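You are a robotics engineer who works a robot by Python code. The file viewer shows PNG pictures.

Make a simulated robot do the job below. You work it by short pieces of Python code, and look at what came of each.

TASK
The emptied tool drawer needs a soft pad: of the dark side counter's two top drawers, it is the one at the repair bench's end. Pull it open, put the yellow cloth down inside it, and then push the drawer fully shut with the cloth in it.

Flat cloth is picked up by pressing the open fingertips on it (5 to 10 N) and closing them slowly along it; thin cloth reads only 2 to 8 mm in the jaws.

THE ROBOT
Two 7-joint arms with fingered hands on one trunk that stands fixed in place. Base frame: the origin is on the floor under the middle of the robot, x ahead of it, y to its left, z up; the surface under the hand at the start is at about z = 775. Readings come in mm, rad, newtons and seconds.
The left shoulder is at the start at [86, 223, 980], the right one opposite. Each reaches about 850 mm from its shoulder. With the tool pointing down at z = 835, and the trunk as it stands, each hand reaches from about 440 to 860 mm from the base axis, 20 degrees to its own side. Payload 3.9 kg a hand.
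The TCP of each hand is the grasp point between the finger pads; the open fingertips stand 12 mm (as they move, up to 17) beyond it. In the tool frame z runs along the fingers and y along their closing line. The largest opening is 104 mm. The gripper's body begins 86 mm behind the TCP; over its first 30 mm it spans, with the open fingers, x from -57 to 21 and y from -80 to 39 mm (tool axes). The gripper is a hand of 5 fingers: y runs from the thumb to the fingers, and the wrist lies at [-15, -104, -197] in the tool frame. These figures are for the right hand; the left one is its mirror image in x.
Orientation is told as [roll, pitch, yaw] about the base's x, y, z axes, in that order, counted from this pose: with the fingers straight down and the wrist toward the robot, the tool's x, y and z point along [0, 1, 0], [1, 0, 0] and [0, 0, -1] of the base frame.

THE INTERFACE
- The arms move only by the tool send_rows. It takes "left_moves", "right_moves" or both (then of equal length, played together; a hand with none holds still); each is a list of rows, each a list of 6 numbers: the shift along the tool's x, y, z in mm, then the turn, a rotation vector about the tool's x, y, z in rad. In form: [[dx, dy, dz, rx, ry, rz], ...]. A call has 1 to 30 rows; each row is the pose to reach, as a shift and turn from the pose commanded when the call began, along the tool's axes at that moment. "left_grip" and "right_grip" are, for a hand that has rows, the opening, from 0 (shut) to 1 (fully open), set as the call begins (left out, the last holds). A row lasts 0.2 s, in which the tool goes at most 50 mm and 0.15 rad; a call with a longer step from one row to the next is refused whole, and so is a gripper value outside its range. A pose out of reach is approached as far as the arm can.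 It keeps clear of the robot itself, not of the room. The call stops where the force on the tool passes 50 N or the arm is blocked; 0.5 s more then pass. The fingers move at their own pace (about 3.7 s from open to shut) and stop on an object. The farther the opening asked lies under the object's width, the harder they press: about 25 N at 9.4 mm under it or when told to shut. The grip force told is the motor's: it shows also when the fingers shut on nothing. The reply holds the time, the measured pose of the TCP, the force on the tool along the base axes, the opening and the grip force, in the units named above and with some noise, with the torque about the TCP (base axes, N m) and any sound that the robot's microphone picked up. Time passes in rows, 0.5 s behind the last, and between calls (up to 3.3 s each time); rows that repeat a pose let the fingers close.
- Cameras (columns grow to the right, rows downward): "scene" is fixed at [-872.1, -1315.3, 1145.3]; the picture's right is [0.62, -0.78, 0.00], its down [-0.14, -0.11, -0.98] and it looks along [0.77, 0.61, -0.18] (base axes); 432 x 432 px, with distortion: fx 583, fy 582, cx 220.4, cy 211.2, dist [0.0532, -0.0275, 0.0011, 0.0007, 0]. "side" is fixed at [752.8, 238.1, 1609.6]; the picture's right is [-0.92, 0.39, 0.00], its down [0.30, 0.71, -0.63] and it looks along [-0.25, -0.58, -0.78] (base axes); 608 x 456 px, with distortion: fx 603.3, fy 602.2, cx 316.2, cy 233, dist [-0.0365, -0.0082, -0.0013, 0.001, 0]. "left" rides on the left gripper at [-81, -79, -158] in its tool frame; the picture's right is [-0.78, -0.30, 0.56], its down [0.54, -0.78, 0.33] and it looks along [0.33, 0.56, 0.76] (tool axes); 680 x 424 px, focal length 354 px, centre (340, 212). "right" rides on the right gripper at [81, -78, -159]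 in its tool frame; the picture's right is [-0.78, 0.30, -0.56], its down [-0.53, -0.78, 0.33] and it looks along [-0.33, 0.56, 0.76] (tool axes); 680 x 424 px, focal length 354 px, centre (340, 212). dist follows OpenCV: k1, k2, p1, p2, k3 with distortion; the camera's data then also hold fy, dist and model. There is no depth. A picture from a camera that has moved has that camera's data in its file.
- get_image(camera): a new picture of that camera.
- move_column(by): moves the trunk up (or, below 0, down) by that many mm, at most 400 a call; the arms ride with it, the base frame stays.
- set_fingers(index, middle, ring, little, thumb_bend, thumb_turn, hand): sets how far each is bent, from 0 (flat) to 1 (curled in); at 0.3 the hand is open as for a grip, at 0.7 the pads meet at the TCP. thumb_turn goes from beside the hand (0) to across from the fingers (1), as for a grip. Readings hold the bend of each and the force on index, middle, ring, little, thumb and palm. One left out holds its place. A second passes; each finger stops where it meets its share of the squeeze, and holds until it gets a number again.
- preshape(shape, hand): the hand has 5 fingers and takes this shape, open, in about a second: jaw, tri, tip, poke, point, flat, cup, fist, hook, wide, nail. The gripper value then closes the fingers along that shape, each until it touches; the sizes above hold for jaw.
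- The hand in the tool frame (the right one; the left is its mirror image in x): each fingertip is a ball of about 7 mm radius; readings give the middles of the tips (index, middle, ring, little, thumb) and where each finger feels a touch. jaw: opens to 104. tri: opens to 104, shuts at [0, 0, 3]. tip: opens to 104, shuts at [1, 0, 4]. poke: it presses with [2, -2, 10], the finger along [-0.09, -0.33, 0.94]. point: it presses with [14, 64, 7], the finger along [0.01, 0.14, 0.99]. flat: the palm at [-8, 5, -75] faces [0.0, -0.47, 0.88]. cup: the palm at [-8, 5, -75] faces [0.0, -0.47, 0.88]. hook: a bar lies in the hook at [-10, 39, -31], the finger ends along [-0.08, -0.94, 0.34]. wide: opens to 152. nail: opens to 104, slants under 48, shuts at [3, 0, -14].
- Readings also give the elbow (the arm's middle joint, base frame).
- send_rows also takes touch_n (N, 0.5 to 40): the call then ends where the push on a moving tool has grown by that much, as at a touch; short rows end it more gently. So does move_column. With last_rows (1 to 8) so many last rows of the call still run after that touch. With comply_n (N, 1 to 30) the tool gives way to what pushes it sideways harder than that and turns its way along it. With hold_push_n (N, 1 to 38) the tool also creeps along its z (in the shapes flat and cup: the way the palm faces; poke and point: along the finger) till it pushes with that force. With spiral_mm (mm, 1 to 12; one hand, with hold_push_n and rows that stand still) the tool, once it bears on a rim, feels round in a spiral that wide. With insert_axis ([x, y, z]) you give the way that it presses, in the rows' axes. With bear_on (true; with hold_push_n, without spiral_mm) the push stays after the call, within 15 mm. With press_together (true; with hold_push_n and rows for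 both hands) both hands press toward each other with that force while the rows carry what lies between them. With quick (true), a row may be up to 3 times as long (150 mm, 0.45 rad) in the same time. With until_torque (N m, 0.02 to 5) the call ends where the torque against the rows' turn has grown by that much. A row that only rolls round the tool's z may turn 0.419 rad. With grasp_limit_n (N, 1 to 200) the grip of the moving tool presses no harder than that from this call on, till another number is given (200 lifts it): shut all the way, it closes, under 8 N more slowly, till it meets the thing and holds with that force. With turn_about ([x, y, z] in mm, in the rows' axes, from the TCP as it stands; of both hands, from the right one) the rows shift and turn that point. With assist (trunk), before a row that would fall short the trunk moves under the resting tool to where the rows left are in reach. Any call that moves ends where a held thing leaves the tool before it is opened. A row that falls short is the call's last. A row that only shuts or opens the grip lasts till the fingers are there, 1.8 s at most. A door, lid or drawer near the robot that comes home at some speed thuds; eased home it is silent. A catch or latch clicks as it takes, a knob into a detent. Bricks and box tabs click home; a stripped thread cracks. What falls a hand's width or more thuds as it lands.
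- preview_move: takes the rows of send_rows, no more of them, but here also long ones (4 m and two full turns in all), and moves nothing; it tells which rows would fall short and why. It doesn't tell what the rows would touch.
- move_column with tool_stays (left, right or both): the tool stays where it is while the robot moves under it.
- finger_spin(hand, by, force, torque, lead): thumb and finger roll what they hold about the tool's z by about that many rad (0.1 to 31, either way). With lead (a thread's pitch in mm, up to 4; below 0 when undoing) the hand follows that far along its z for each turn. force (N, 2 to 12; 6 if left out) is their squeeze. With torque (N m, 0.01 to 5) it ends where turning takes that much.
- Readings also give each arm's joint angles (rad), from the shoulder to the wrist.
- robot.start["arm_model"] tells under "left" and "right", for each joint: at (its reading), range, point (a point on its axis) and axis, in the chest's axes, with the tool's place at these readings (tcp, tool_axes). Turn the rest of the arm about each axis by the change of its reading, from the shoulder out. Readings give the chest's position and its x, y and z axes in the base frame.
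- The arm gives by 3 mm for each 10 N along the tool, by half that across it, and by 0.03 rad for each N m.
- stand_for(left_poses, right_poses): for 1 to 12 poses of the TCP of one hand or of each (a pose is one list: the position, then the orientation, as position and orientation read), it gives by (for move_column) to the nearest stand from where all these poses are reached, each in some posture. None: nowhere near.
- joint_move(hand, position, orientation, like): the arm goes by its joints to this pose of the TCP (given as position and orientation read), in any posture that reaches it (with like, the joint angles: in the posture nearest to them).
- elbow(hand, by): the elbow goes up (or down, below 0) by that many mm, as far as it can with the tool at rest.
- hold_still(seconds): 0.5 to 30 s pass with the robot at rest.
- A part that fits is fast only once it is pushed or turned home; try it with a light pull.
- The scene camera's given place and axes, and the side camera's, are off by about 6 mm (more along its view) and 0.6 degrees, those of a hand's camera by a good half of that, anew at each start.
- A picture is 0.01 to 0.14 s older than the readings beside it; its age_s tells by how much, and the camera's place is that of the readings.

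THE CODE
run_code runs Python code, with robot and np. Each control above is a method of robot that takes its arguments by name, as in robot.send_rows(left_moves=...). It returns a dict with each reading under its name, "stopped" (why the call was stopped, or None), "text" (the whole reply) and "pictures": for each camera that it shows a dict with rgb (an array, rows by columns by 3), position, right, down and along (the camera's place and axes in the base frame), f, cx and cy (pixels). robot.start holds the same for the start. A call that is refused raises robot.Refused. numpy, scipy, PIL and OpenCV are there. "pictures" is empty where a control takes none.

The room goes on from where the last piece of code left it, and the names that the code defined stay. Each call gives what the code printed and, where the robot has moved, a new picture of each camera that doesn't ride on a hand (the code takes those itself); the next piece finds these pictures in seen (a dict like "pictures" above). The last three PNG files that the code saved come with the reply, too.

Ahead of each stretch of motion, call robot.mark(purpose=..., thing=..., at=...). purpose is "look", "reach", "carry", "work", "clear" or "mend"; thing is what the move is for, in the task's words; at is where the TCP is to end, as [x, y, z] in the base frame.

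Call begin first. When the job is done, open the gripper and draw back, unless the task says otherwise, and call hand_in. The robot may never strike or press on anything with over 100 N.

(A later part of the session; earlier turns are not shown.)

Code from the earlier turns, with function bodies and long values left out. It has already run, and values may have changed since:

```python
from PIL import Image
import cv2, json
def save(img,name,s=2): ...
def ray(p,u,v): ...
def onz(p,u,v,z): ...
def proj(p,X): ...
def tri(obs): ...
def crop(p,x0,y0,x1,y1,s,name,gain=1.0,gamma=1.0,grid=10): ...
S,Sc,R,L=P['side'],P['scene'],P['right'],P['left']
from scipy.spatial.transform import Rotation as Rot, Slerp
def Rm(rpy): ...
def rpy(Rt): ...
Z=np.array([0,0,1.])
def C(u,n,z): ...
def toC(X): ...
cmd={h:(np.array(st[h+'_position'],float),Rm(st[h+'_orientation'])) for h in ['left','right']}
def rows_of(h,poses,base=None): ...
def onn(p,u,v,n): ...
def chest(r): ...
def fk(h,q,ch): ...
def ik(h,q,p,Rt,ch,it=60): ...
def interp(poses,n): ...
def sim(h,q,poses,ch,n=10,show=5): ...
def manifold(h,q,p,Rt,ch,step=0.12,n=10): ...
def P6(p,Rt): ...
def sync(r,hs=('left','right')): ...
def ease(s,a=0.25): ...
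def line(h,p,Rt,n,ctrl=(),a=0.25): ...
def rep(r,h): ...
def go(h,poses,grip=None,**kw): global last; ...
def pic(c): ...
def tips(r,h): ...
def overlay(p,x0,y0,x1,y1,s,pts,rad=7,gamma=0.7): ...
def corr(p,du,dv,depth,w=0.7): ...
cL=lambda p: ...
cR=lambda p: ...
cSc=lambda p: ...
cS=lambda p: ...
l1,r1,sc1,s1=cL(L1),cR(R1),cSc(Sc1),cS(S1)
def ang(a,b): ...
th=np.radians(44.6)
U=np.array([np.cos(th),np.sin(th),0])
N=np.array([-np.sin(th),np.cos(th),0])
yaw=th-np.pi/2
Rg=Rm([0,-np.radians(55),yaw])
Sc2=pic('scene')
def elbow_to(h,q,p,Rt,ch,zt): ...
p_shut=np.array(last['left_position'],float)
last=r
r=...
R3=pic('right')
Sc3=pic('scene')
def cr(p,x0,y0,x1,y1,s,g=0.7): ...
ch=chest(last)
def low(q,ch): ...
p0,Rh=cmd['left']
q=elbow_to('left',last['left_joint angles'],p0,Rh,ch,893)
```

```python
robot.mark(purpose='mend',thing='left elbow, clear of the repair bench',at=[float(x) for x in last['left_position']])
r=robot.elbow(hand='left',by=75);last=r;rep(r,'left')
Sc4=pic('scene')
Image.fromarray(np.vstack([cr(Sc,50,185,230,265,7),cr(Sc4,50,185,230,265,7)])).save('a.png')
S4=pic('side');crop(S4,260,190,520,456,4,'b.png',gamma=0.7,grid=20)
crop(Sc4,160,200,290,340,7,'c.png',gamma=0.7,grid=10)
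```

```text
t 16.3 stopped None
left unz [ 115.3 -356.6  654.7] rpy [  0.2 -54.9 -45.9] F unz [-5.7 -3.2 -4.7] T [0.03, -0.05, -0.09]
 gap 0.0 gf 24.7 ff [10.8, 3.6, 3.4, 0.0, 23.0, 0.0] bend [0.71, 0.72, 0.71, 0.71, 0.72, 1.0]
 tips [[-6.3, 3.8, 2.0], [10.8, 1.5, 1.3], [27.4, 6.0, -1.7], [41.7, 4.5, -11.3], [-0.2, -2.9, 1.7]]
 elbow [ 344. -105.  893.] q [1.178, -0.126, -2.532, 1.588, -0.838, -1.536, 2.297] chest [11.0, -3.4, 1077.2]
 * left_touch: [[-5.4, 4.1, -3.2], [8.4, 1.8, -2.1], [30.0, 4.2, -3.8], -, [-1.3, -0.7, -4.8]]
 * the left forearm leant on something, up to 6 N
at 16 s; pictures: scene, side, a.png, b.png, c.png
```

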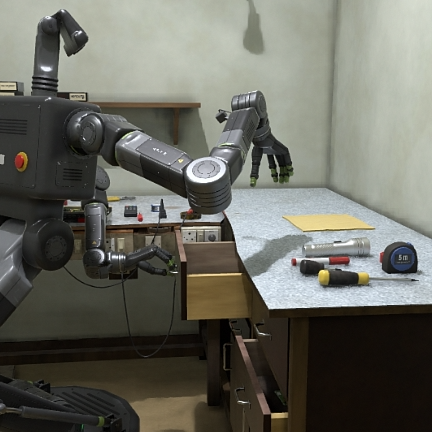

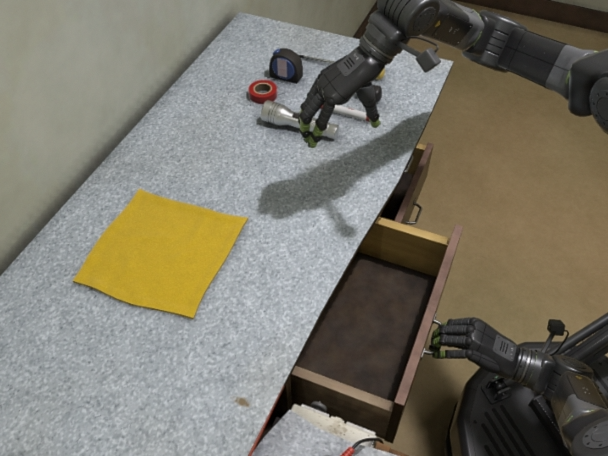

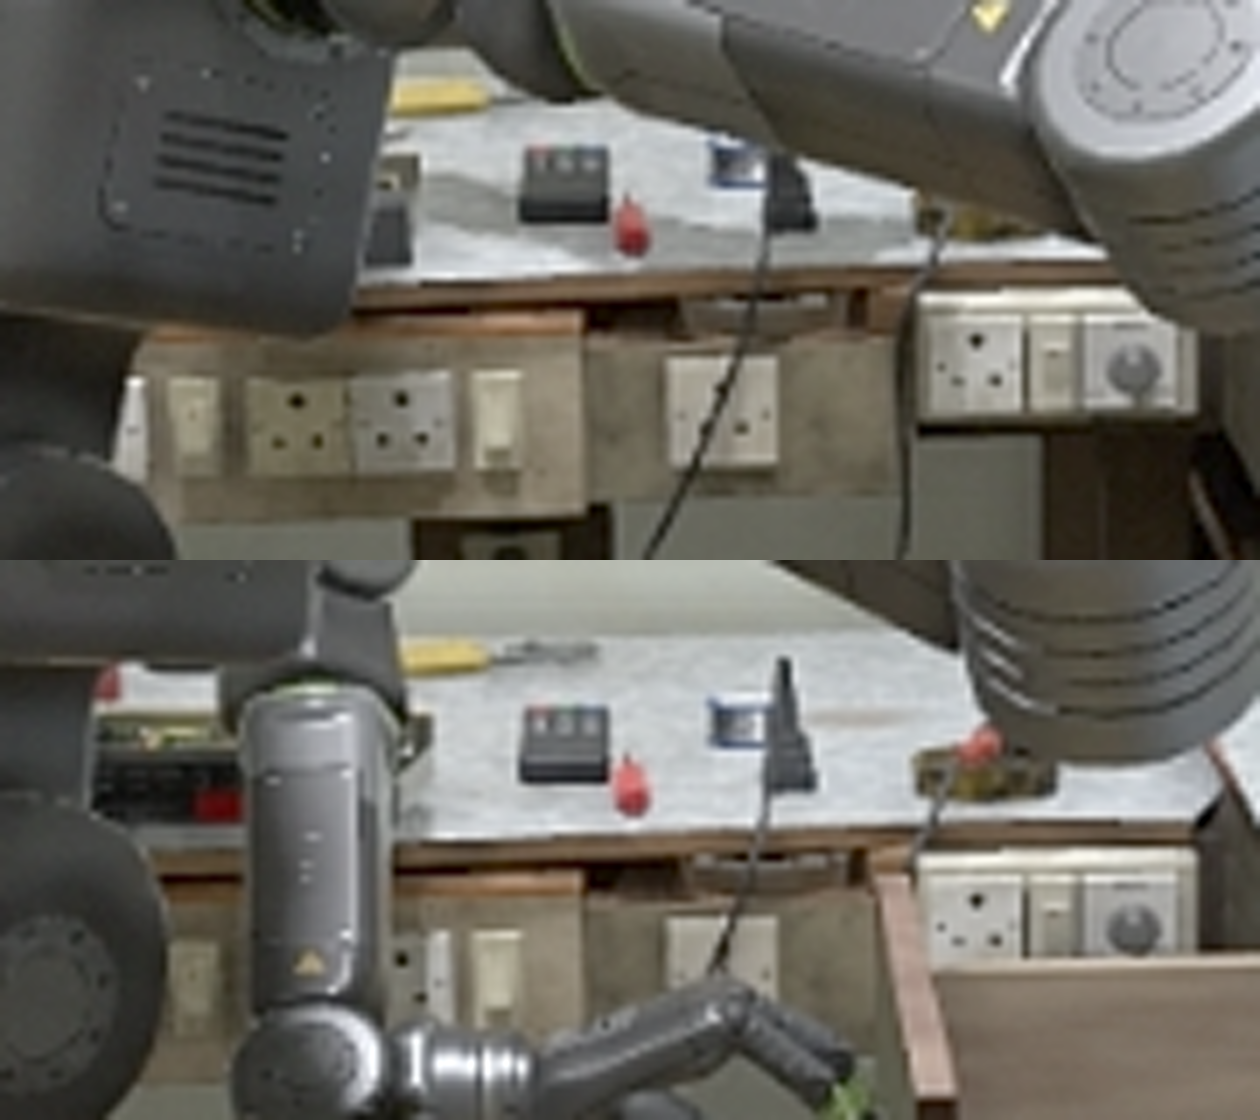

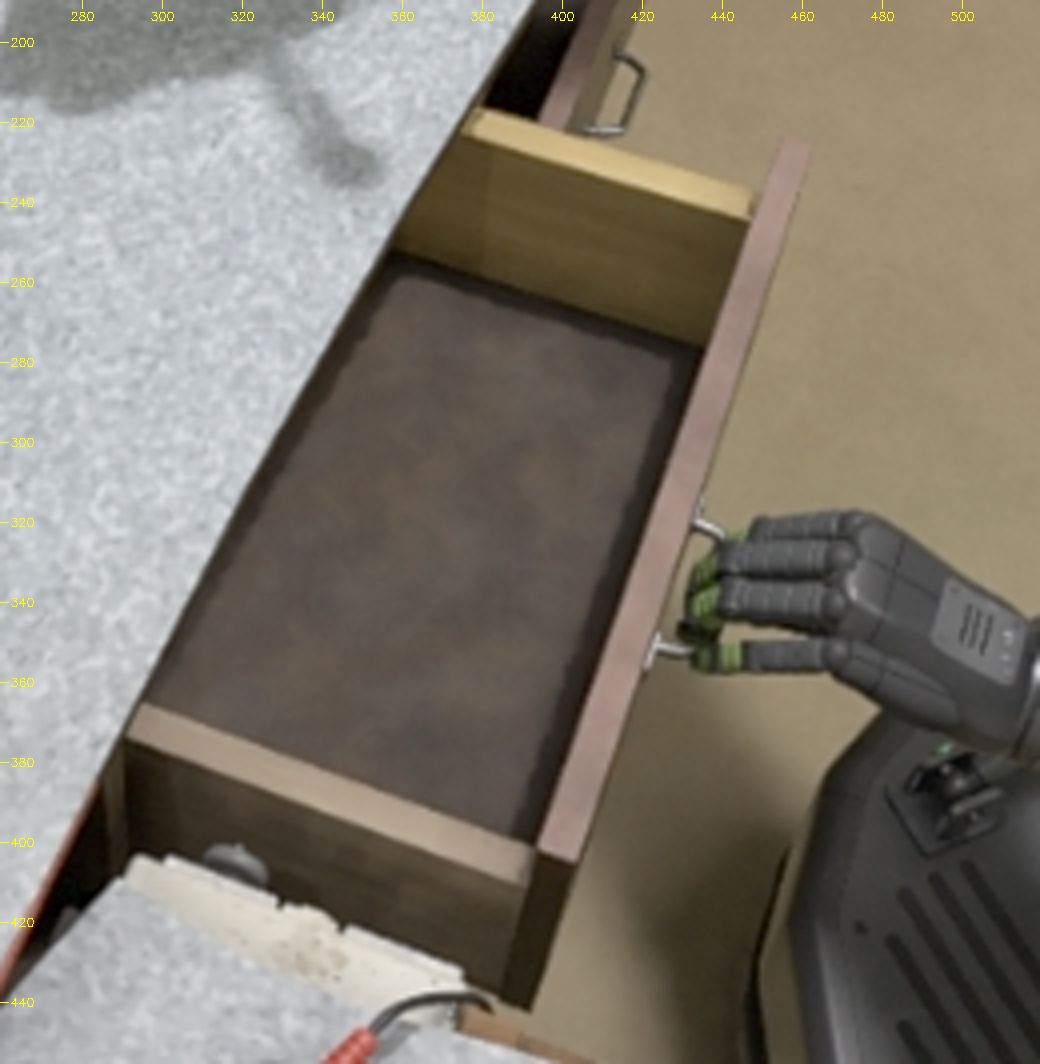

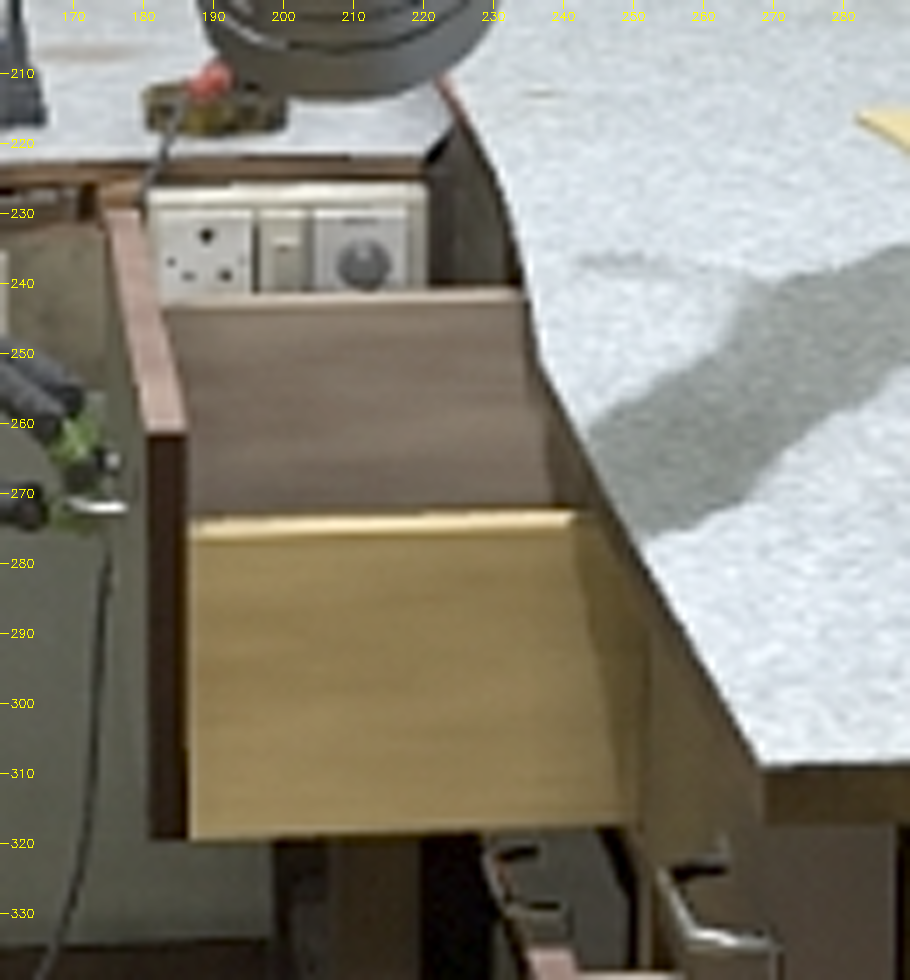

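```python
s4,sc4=cS(S4),cSc(Sc4)
for nm,a,b in [('front top -u outer',(461.5,225),(180.5,261)),('front top -u inner',(454.5,223.5),(186,261)),('front top +u inner',(394,402),(179.3,229.5)),('side -u outer top',(448.5,238),(186.5,276)),('side +u inner top',(393,401),(182.5,243.7))]:
    X,e=tri([(s4,*a),(sc4,*b)]);print(nm,toC(X).round(),e)
sync(last,['left'])
p0,Rh=cmd['left']
bt=np.array([10,0,-6.]);barp=p0+Rh@bt
Rt=Rot.from_rotvec(U*np.radians(15)).as_matrix()@Rh
print(np.degrees(rpy(Rt)))
pe=barp+70*N-0.7*U-0.7*Z-Rt@bt
assert abs(np.degrees(rpy(Rt))[1]+40)<1
ps=line('left',pe,Rt,7,a=0.3)
print(robot.preview_move(left_moves=rows_of('left',ps))['text'][:60])
robot.mark(purpose='work',thing='top drawer at the repair bench end (pull it open)',at=[float(x) for x in pe])
r=go('left',ps)
L5=pic('left');Sc5=pic('scene')
crop(L5,200,120,560,400,3,'b.png',gamma=0.7,grid=20)
Image.fromarray(np.vstack([cr(Sc4,50,185,230,265,7),cr(Sc5,50,185,230,265,7)])).save('a.png')
```

```text
front top -u outer [ -78. -378.  740.] [0.9, 0.9]
front top -u inner [ -77. -391.  740.] [1.5, 1.5]
front top +u inner [ 307. -388.  741.] [1.5, 1.5]
side -u outer top [ -73. -393.  698.] [0.3, 0.3]
side +u inner top [ 286. -395.  698.] [4.3, 4.3]
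[  0.063 -39.89  -45.77 ]
every row is in reach
left fingertips at the last pose, as n
t 18.1 stopped None
left unz [ 115.1 -287.1  653.5] rpy [  0.2 -40.1 -45.7] F unz [-2.9 -4.8 -3.4] T [0.04, -0.05, -0.08]
 gap 0.0 gf 24.8 ff [11.4, 4.7, 3.2, 0.2, 21.3, 0.1] bend [0.71, 0.72, 0.71, 0.72, 0.72, 1.0]
 tips [[-6.3, 3.8, 2.0], [10.7, 1.2, 2.0], [27.4, 6.0, -1.7], [41.5, 3.5, -12.8], [-1.2, -1.7, 2.2]]
 elbow [400. -24. 865.] q [1.066, 0.169, -2.304, 1.913, -0.819, -1.337, 1.922] chest [10.6, -2.9, 1077.5]
 * left_touch: [[-6.1, 4.4, -3.3], [9.1, 1.2, -3.2], [30.8, 6.5, -4.5], -, [-0.6, -0.4, -4.0]]
 * left joints allow a turn about the tool's z of: [2.269, -2.094]
at 18 s; pictures: scene, side, b.png, a.png
```

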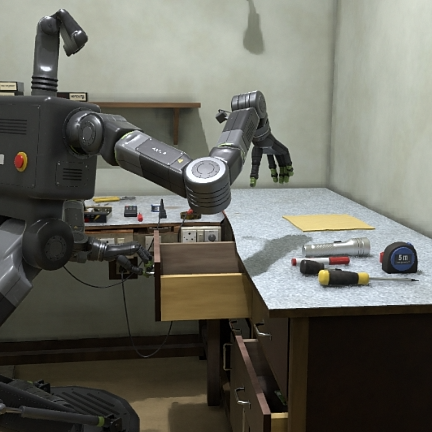

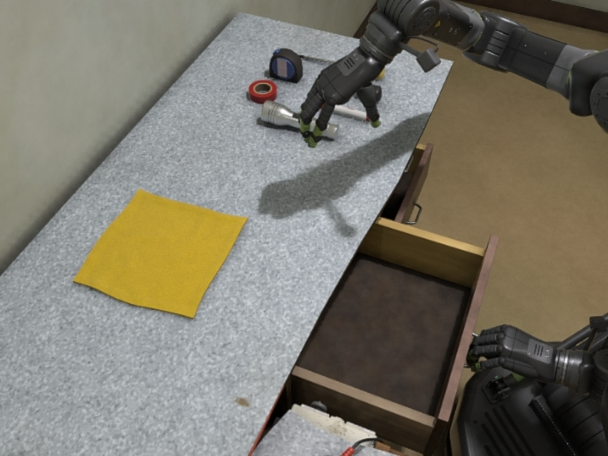

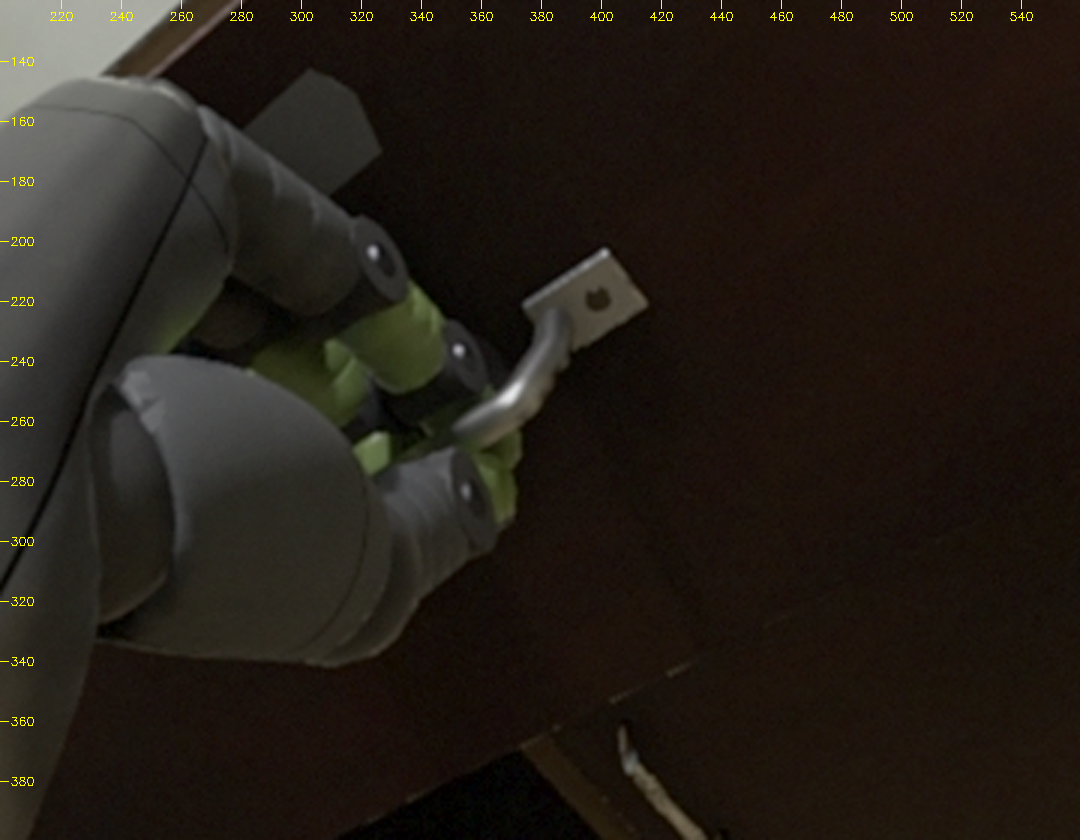

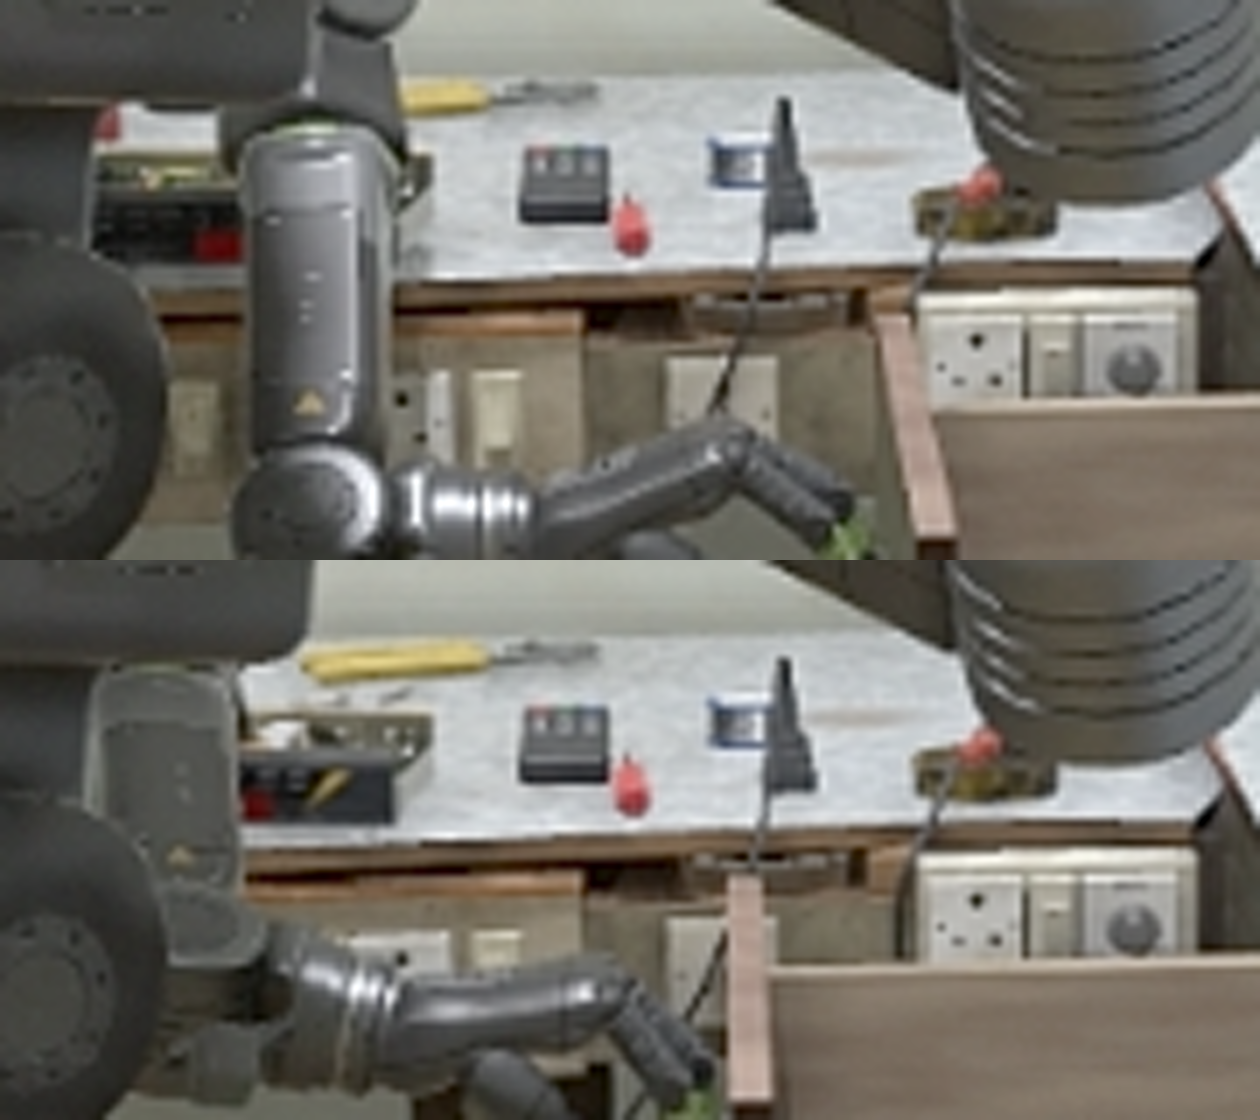

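```python
print('right elbow',last['right_elbow'],last['right_position'])
S5=pic('side');R5=pic('right');s5,r5,sc5=cS(S5),cR(R5),cSc(Sc5)
def onu(p,a,b,u):
    o,r=ray(p,a,b); return o+r*(u-o@U)/(r@U)
print('inner top -u',toC(onz(s5,376,222.5,698)),toC(onz(s4,446,244.5,698)))
print('floor',toC(onu(s4,358,252,-57)),toC(onu(s4,435,276,-57)),toC(onu(cR(R3),98,116,286)),toC(onu(cR(R3),86,64,286)))
cs=[]
for a,b,c in [((194,318),(251,18.5),(282.5,216)),((247,218),(318,181),(303.5,231)),((74,281),(373,35),(346,214)),((139,190),None,(375,228))]:
    X,e=tri([(s5,*a),(sc5,*c)]+([(r5,*b)] if b else []));cs.append(X);print(toC(X).round(1),e)
nm=(cs[0]+cs[1])/2;fm=(cs[2]+cs[3])/2;dy=fm-nm;dy[2]=0;dy/=np.linalg.norm(dy)
ycl=np.arctan2(dy[1],dy[0]);print(np.degrees(ycl))
pc=nm+60*dy;pc[2]=790;print(pc,toC(pc))
Rp=Rm([0,0,ycl]);Rd=Rm([0,0,th])
sync(last,['right'])
poses=[(pc+30*Z,Rp),(pc-5*Z,Rp),(pc+190*Z+20*N,Rp),(C(215,-432,970),Rd),(C(215,-432,760),Rd),(C(150,-432,660),Rd),(C(65,-432,600),Rd)]
print(robot.preview_move(right_moves=rows_of('right',poses))['text'][:400])
sim('right',last['right_joint angles'],[cmd['right']]+poses,chest(last),show=10);
```

```text
right elbow [59.9, -535.1, 979.9] [406.7, -451.9, 941.2]
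inner top -u [ -57.054 -535.807  698.   ] [ -55.976 -393.536  698.   ]
floor [ -57.    -566.747  586.252] [ -57.    -397.948  588.914] [ 286.    -565.128  592.129] [ 286.    -551.243  698.194]
[ 310.8 -727.   777.5] [2.4, 3.2, 1.7]
[  87.2 -742.9  775.4] [1.7, 1.7, 0.8]
[ 325.9 -948.9  777.6] [1.3, 1.1, 1.5]
[ 102.2 -964.1  775.6] [1.3, 1.3]
-41.5163395254225
[ 702.653 -423.342  790.   ] [ 203.056 -794.8    790.   ]
every row is in reach
right fingertips at the last pose, as now bent (base frame): [[387.0, -218.0, 599.0], [400.0, -229.0, 598.0], [412.0, -241.0, 602.0], [421.0, -253.0, 621.0], [308.0, -304.0, 600.0]]
tcp [ 203. -795.  820.] elb [ -63. -504. 1159.] wr [ 151. -672. 1027.] q [-1.05  2.53  0.56  1.13 -1.63  0.73 -1.77] e0.0323
tcp [ 203. -795.  785.] elb [ -65. -504. 1158.] wr [ 139. -665. 1001.] q [-1.05  2.53  0.48  1.19 -1.68  0.65 -1.66] e0.0475
tcp [ 203. -775.  980.] elb [ -63. -492. 1193.] wr [ 181. -672. 1177.] q [-0.94  2.55  0.85  0.97 -1.56  1.12 -2.06] e0.0000
tcp [ 215. -432.  970.] elb [-188. -490. 1196.] wr [ 111. -447. 1167.] q [-0.73  2.19  1.04  2.07 -1.37  0.82 -2.86] e0.0000
tcp [ 215. -432.  760.] elb [-133. -517. 1124.] wr [ 111. -447.  957.] q [-1.14  2.29  0.79  2.04 -2.18  0.43 -2.36] e0.0001
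tcp [ 150. -432.  660.] elb [-130. -518. 1121.] wr [  55. -462.  887.] q [-1.14  2.31  0.48  2.01 -2.71  0.23 -1.91] e0.0331
tcp [  65. -432.  600.] elb [-224. -505. 1097.] wr [ -45. -478.  854.] q [-1.14  2.02  0.34  2.03 -2.71  0.11 -2.21] e0.0632
at 18 s; pictures: scene, side
```

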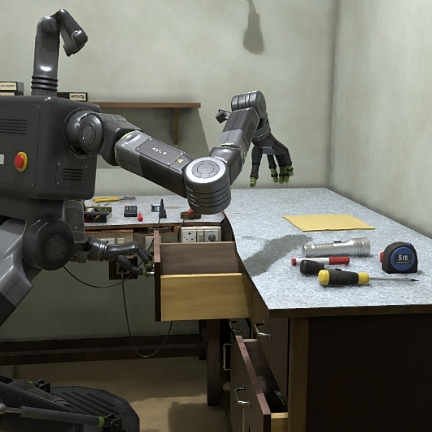

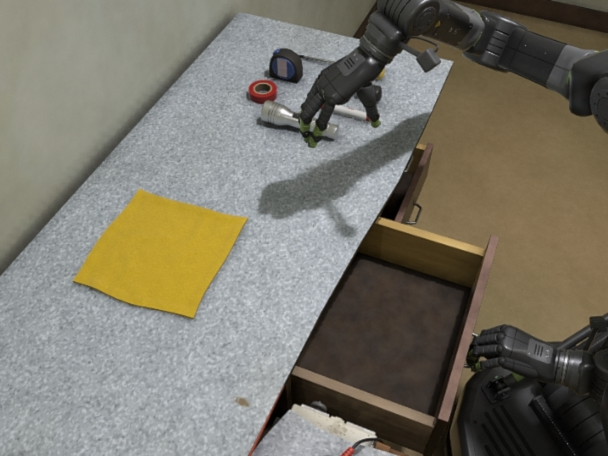

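```python
robot.mark(purpose='mend',thing='left elbow, clear of the repair bench',at=[float(x) for x in last['left_position']])
r=robot.elbow(hand='left',by=50);last=r;rep(r,'left')
robot.mark(purpose='reach',thing='yellow cloth',at=[float(x) for x in pc])
ps=line('right',pc+18*Z,Rp,13,ctrl=[pc+110*Z])
print(robot.preview_move(right_moves=rows_of('right',ps))['text'][:60])
r=go('right',ps,grip=0.68)
print('left',toC(r['left_position']),toC(r['left_elbow']),r['left_contact_force'])
R6=pic('right');crop(R6,0,0,680,424,2,'a.png',gamma=0.9,grid=40)
```

```text
t 19.2 stopped None
left unz [ 115.4 -286.9  653.5] rpy [  0.1 -40.2 -45.6] F unz [-3.8 -5.3 -5. ] T [0.0, -0.01, -0.09]
 gap 0.0 gf 24.9 ff [11.3, 5.4, 3.9, 0.1, 21.5, 0.1] bend [0.71, 0.72, 0.71, 0.72, 0.72, 1.0]
 tips [[-7.1, 3.1, 2.1], [11.0, 1.2, 1.5], [27.4, 6.0, -1.7], [41.6, 3.0, -13.7], [-1.2, -1.7, 2.2]]
 elbow [377. -99. 917.] q [1.255, -0.049, -2.548, 1.909, -0.653, -1.546, 2.159] chest [10.7, -3.1, 1078.1]
 * left_touch: [[-6.9, 3.6, -2.9], [9.1, 2.4, -3.0], [31.4, 6.9, -4.7], -, [-1.0, -0.8, -5.5]]
every row is in reach
right fingertips at the last pose, as 
t 22.8 stopped None
right unz [ 204.3 -796.8  808.9] rpy [ -0.1   0.1 -41.6] F unz [ 0.2 -0.4 -0.3] T [-0.02, 0.0, -0.02]
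 gap 70.2 gf 0.0 ff [0.0, 0.0, 0.0, 0.0, 0.0, 0.0] bend [0.43, 0.43, 0.43, 0.43, 0.43, 0.99]
 tips [[6.0, 42.4, 3.6], [-10.9, 42.0, 4.5], [-26.5, 42.7, -0.3], [-43.1, 45.0, -11.9], [0.2, -43.4, 2.3]]
 elbow [ -56. -503.  989.] q [1.36, 0.614, -0.99, 0.899, -2.548, 1.276, -2.185] chest [13.0, -3.1, 1078.6]
 * left_touch: [[-2.7, 3.4, -2.1], [7.9, 2.1, -1.9], [30.9, 5.8, -5.4], [39.0, 5.1, -6.1], [1.0, 0.4, -2.9]]
 * right joints allow a turn about the tool's z of: [0.524, -0.524]
left [ 115.142 -286.854  653.2  ] [378.201 -95.579 916.4  ] [-1.1, -5.2, -6.0]
at 23 s; pictures: scene, side, a.png
```

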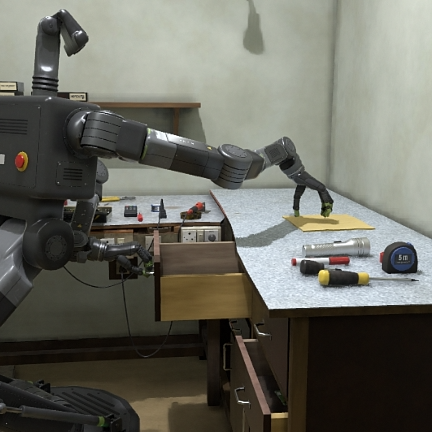

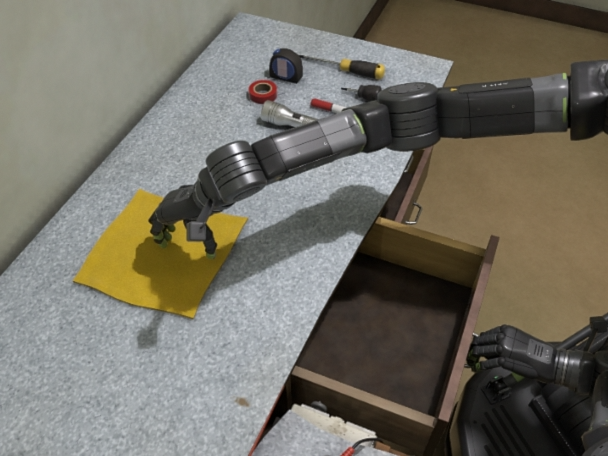

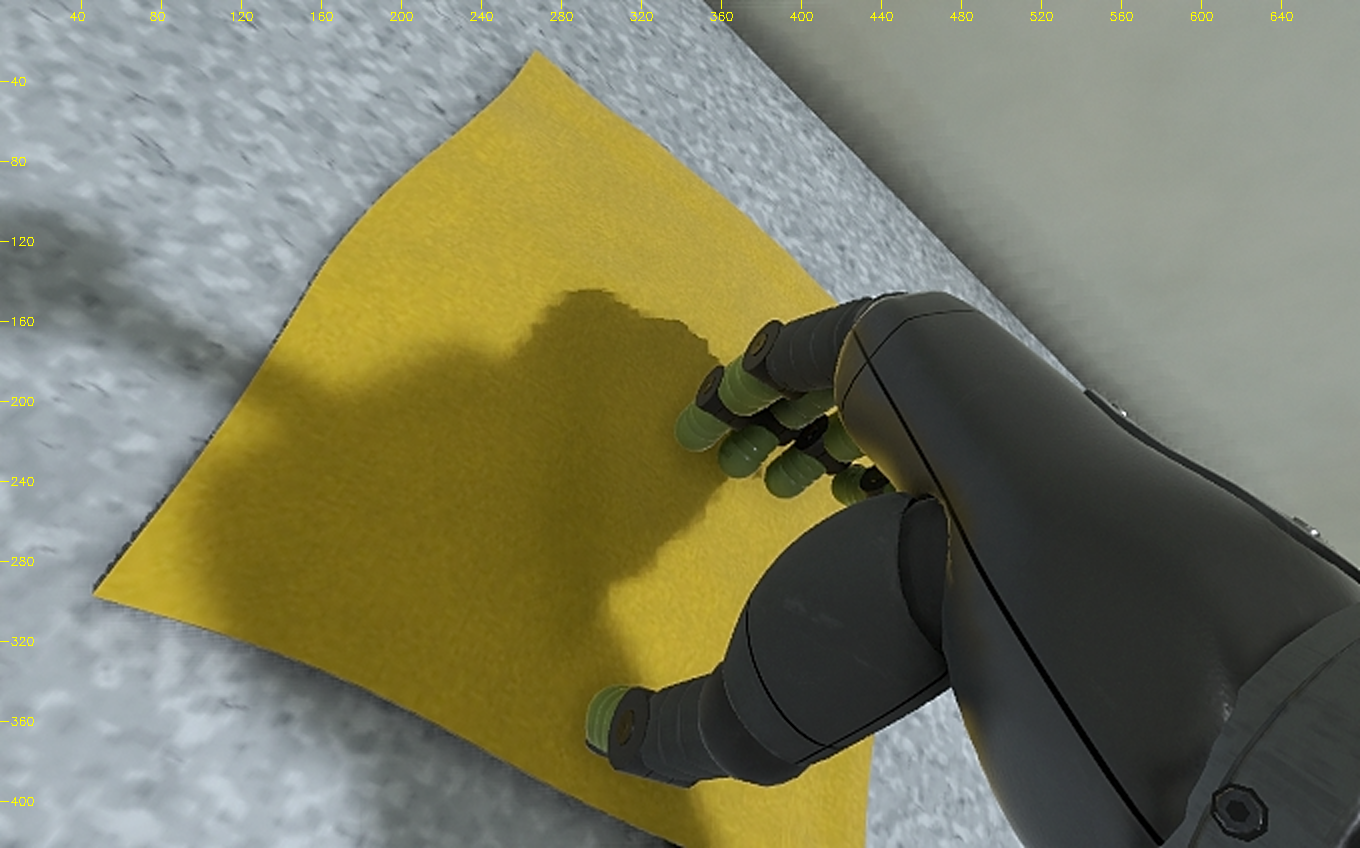

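```python
r6=cR(R6)
e1,e2=onz(r6,200,353,778),onz(r6,340,422,778);print(toC(e1),toC(e2),toC(onz(r6,46,297,778)),toC(onz(r6,268,25,778)))
T=tips(last,'right');print([toC(t).round(1) for t in T])
m=(T[4]-e2)@dy;print('thumb inside edge by',m)
assert m>10
p=cmd['right'][0].copy();p[2]=784
r=go('right',line('right',p,Rp,5,a=0.1),touch_n=4)
```

```text
[ 244.781 -737.539  778.   ] [ 157.825 -740.203  778.   ] [ 310.762 -729.071  778.   ] [ 328.463 -953.18   778.   ]
[array([ 213.1, -838.7,  805.2]), array([ 196.2, -839.4,  804.4]), array([ 180.7, -841.1,  809.2]), array([ 164.3, -844.5,  820.8]), array([ 201.6, -753.5,  806.6])]
thumb inside edge by 16.186319435227148
t 24.6 stopped stopped in row 5 (right hand): the force on the tool changed by as much as was asked; the commanded pose now lies on the row's line, as far along as the tool got
right unz [ 205.  -795.5  789.5] rpy [ -0.1  -0.1 -41.6] F unz [-0.1 -0.6  3.1] T [-0.02, -0.04, 0.0]
 gap 70.1 gf 0.1 ff [0.1, 0.1, 0.0, 0.0, 0.0, 0.0] bend [0.43, 0.43, 0.43, 0.43, 0.43, 0.99]
 tips [[6.0, 42.4, 3.6], [-10.9, 42.0, 4.5], [-26.5, 42.7, -0.3], [-43.1, 45.0, -11.9], [0.2, -43.4, 2.3]]
 elbow [ -52. -500.  981.] q [1.333, 0.604, -1.0, 0.874, -2.555, 1.232, -2.171] chest [12.1, -1.5, 1077.2]
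 * left_touch: [-, -, [32.5, 8.0, -5.3], -, -]
 * right joints allow a turn about the tool's z of: [0.524, -0.524]
 * stopped in row 5 (right hand): the force on the tool changed by as much as was asked; the commanded pose now lies on the row's line, as far along as the tool got
at 25 s; pictures: scene, side
```

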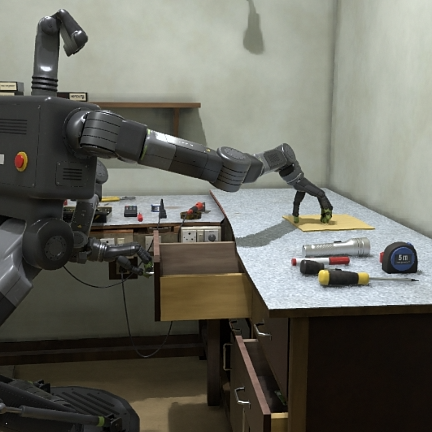

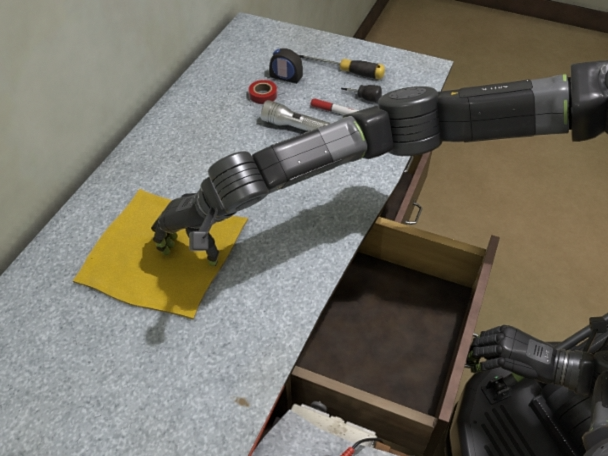

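```python
r=robot.send_rows(right_moves=[[0,0,0.5,-0.01,0,0],[0,0,1,-0.02,0,0],[0,0,1,-0.02,0,0]],hold_push_n=8);last=r;rep(r,'right')
if r['right_contact_force'][2]>5:
    r=robot.send_rows(right_moves=[[0,0,0,0,0,0]]*14,right_grip=0.0,hold_push_n=8);last=r;rep(r,'right')
sync(r,['right'])
R7=pic('right');crop(R7,0,0,680,424,2,'a.png',gamma=0.9,grid=40)
```

```text
t 25.7 stopped None
right unz [ 205.6 -795.6  788.7] rpy [  0.2  -1.1 -41.5] F unz [-0.1  1.   6.5] T [0.18, 0.2, -0.02]
 gap 69.5 gf 0.1 ff [0.1, 0.0, 0.1, 0.0, 0.1, 0.0] bend [0.43, 0.43, 0.43, 0.43, 0.43, 0.99]
 tips [[6.0, 42.4, 3.6], [-10.9, 42.0, 4.5], [-26.5, 42.7, -0.3], [-43.1, 45.0, -11.9], [0.8, -44.4, 2.7]]
 elbow [ -58. -502.  981.] q [1.325, 0.611, -1.004, 0.89, -2.567, 1.222, -2.155] chest [11.8, -2.2, 1077.6]
 * left_touch: [-, -, [32.4, 8.1, -5.7], -, [-0.8, 1.0, -4.4]]
 * right joints allow a turn about the tool's z of: [0.524, -0.698]
t 31.7 stopped None
right unz [ 206.5 -796.   790.1] rpy [  0.1  -1.4 -41.4] F unz [-0.1 -0.   7. ] T [0.04, 0.04, -0.01]
 gap 0.0 gf 25.5 ff [0.0, 0.1, 0.0, 0.0, 0.0, 0.0] bend [0.69, 0.71, 0.71, 0.72, 0.68, 1.0]
 tips [[6.3, 2.8, 4.4], [-10.4, 2.9, 3.7], [-26.6, 0.3, 0.8], [-42.7, 2.3, -12.3], [-0.3, -13.7, 3.3]]
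 elbow [ -58. -503.  979.] q [1.323, 0.613, -1.005, 0.899, -2.569, 1.222, -2.15] chest [11.8, -2.0, 1077.6]
 * left_mean force: [-1.59, 0.89, -3.98]
 * left_touch: [-, -, [32.4, 7.8, -5.6], -, [-0.7, 1.0, -3.8]]
 * right_mean force: [-0.69, 1.06, 7.65]
 * right joints allow a turn about the tool's z of: [0.524, -0.698]
at 32 s; pictures: scene, side, a.png
```

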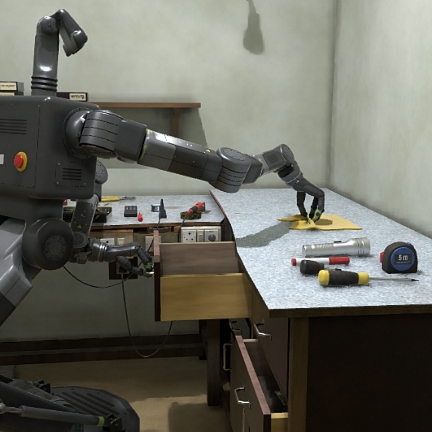

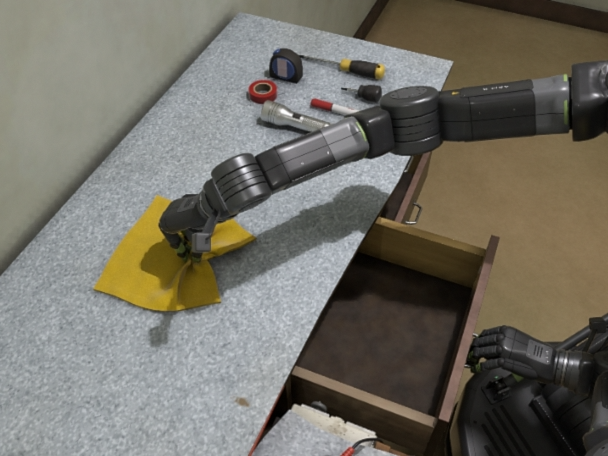

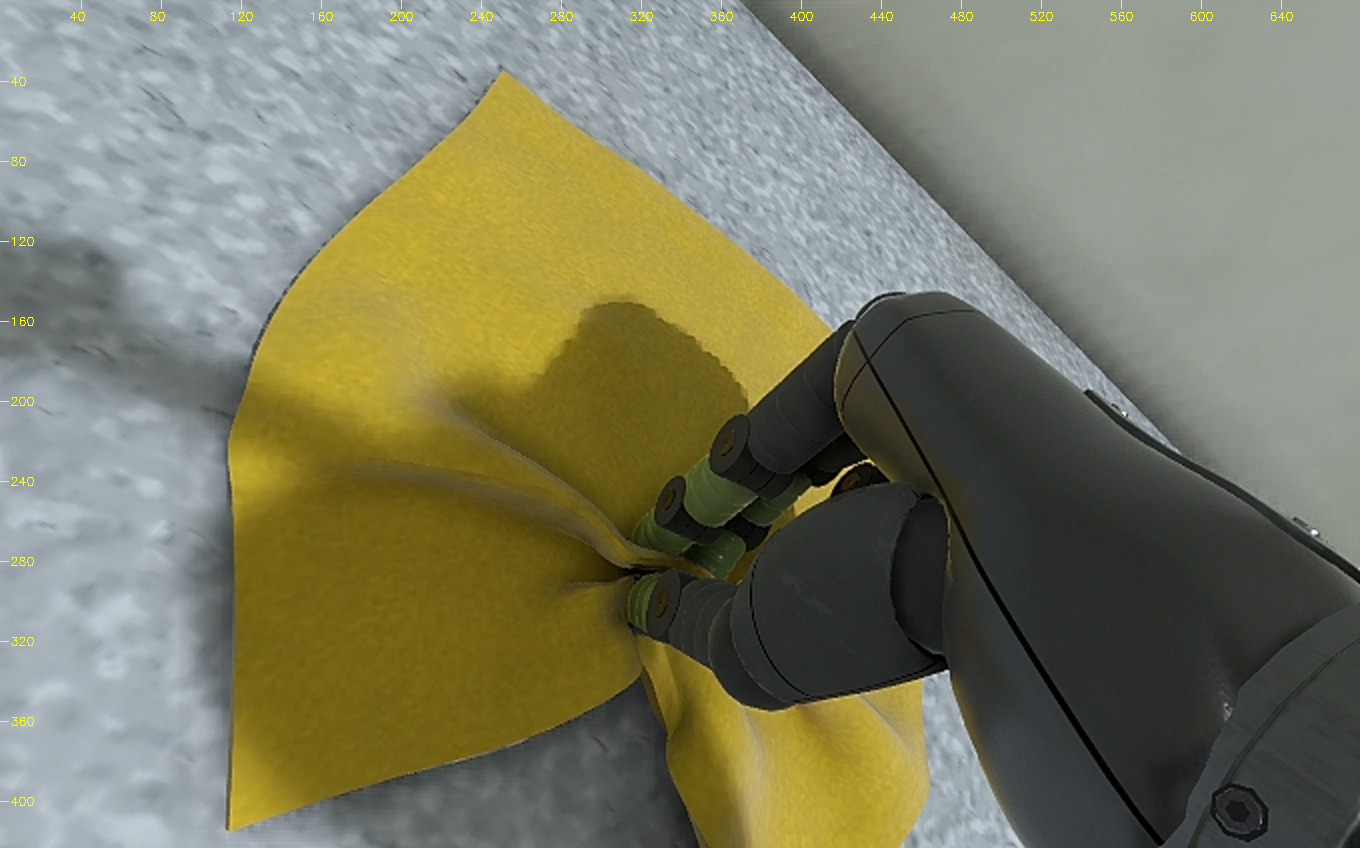

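```python
Rmid=Rm([0,0,np.radians(-20)])
p1=C(203,-720,975)
ps=line('right',p1,Rmid,12,ctrl=[C(206,-796,940)])
rest=[(C(200,-432,975),Rd),(C(200,-432,760),Rd),(C(150,-432,670),Rd),(C(65,-432,603),Rd)]
pv=robot.preview_move(right_moves=rows_of('right',ps+rest))['text'];print(pv[:400])
if pv.startswith('every row'):
    robot.mark(purpose='carry',thing='yellow cloth',at=[float(x) for x in C(65,-432,604)])
    r=go('right',ps)
    R8=pic('right');crop(R8,0,0,680,424,2,'a.png',gamma=0.9,grid=40)
    Sc8=pic('scene');crop(Sc8,200,90,380,270,5,'b.png',gamma=0.9,grid=20)
```

```text
every row is in reach
right fingertips at the last pose, as now bent (base frame): [[345.0, -256.0, 595.0], [356.0, -267.0, 595.0], [366.0, -282.0, 598.0], [378.0, -292.0, 611.0], [337.0, -271.0, 595.0]]
t 35.0 stopped None
right unz [ 200.2 -718.5  970.9] rpy [  0.2   0.3 -20.1] F unz [0.5 1.2 0.2] T [0.0, 0.0, -0.01]
 gap 0.0 gf 25.5 ff [0.0, 0.0, 0.1, 0.1, 0.0, 0.1] bend [0.69, 0.71, 0.72, 0.72, 0.68, 1.0]
 tips [[6.3, 4.2, 4.0], [-10.1, 1.7, 3.6], [-26.6, 0.3, 0.8], [-42.7, 2.3, -12.3], [1.0, -13.0, 3.7]]
 elbow [-110. -522. 1042.] q [1.517, 0.794, -0.909, 1.346, -2.283, 1.555, -2.454] chest [11.1, -1.6, 1078.7]
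 * left_touch: [-, -, [32.1, 7.9, -6.7], -, [-1.1, 1.5, -4.1]]
 * right joints allow a turn about the tool's z of: [1.571, -0.524]
at 36 s; pictures: scene, side, a.png, b.png
```

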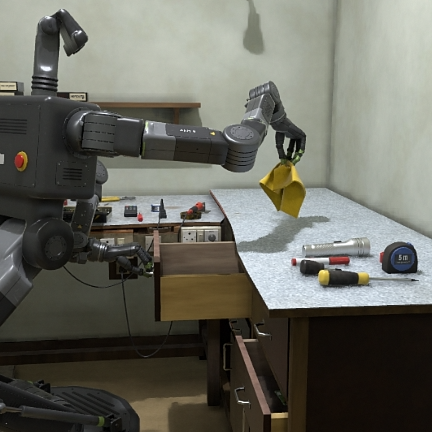

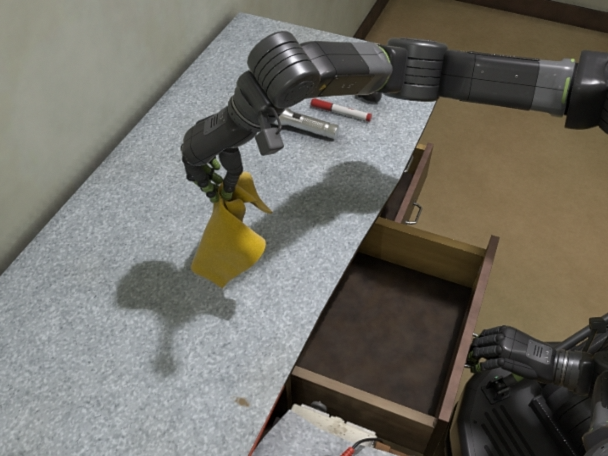

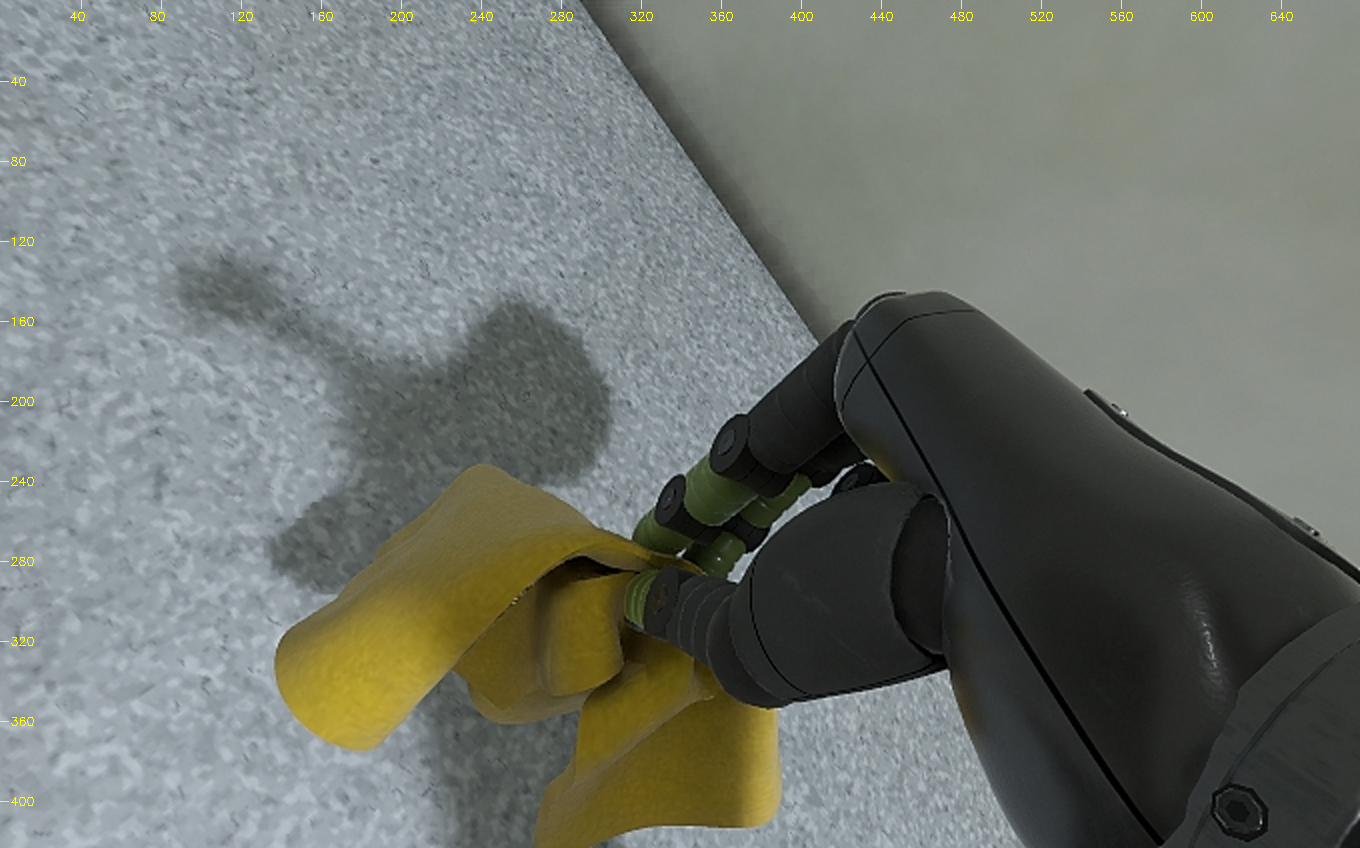

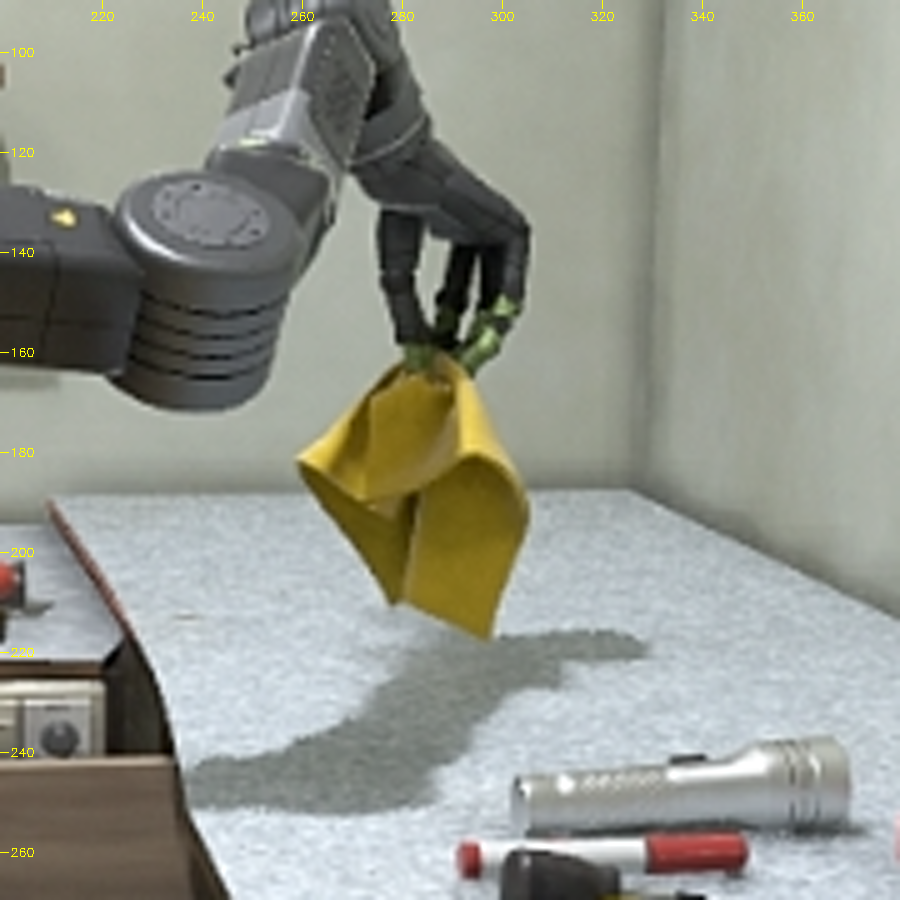

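```python
ps=line('right',C(205,-430,875),Rd,17,ctrl=[C(205,-520,985),C(205,-430,975)])
pv=robot.preview_move(right_moves=rows_of('right',ps+rest[1:]))['text'];print(pv[:400])
if pv.startswith('every row'):
    r=go('right',ps)
    R9=pic('right');crop(R9,0,0,680,424,2,'a.png',gamma=0.8,grid=40)
    Sc9=pic('scene');crop(Sc9,110,120,300,330,5,'b.png',gamma=0.8,grid=20)
    S9=pic('side');crop(S9,260,150,520,456,3,'c.png',gamma=0.8,grid=20)
```

```text
every row is in reach
right fingertips at the last pose, as now bent (base frame): [[345.0, -255.0, 595.0], [355.0, -268.0, 595.0], [366.0, -282.0, 598.0], [378.0, -291.0, 611.0], [337.0, -271.0, 595.0]]
t 42.1 stopped None
right unz [ 204.6 -429.6  871.3] rpy [ 0.1  0.3 44.6] F unz [ 0.6 -1.1  0.4] T [-0.01, -0.01, -0.04]
 gap 0.0 gf 24.4 ff [0.1, 0.1, 0.1, 0.0, 0.0, 0.1] bend [0.68, 0.72, 0.72, 0.72, 0.68, 0.99]
 tips [[5.7, 5.1, 4.8], [-10.4, 0.0, 2.8], [-26.6, 0.3, 0.8], [-42.7, 2.3, -12.3], [4.8, -11.9, 4.0]]
 elbow [-181. -500.  972.] q [1.129, 0.965, -0.883, 2.162, -1.911, 1.286, -2.868] chest [10.6, -1.5, 1078.4]
 * left_touch: [-, -, [32.5, 8.5, -7.6], -, [-0.9, 0.8, -3.8]]
 * right joints allow a turn about the tool's z of: [5.934, 0.0]
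at 43 s; pictures: scene, side, a.png, b.png, c.png
```

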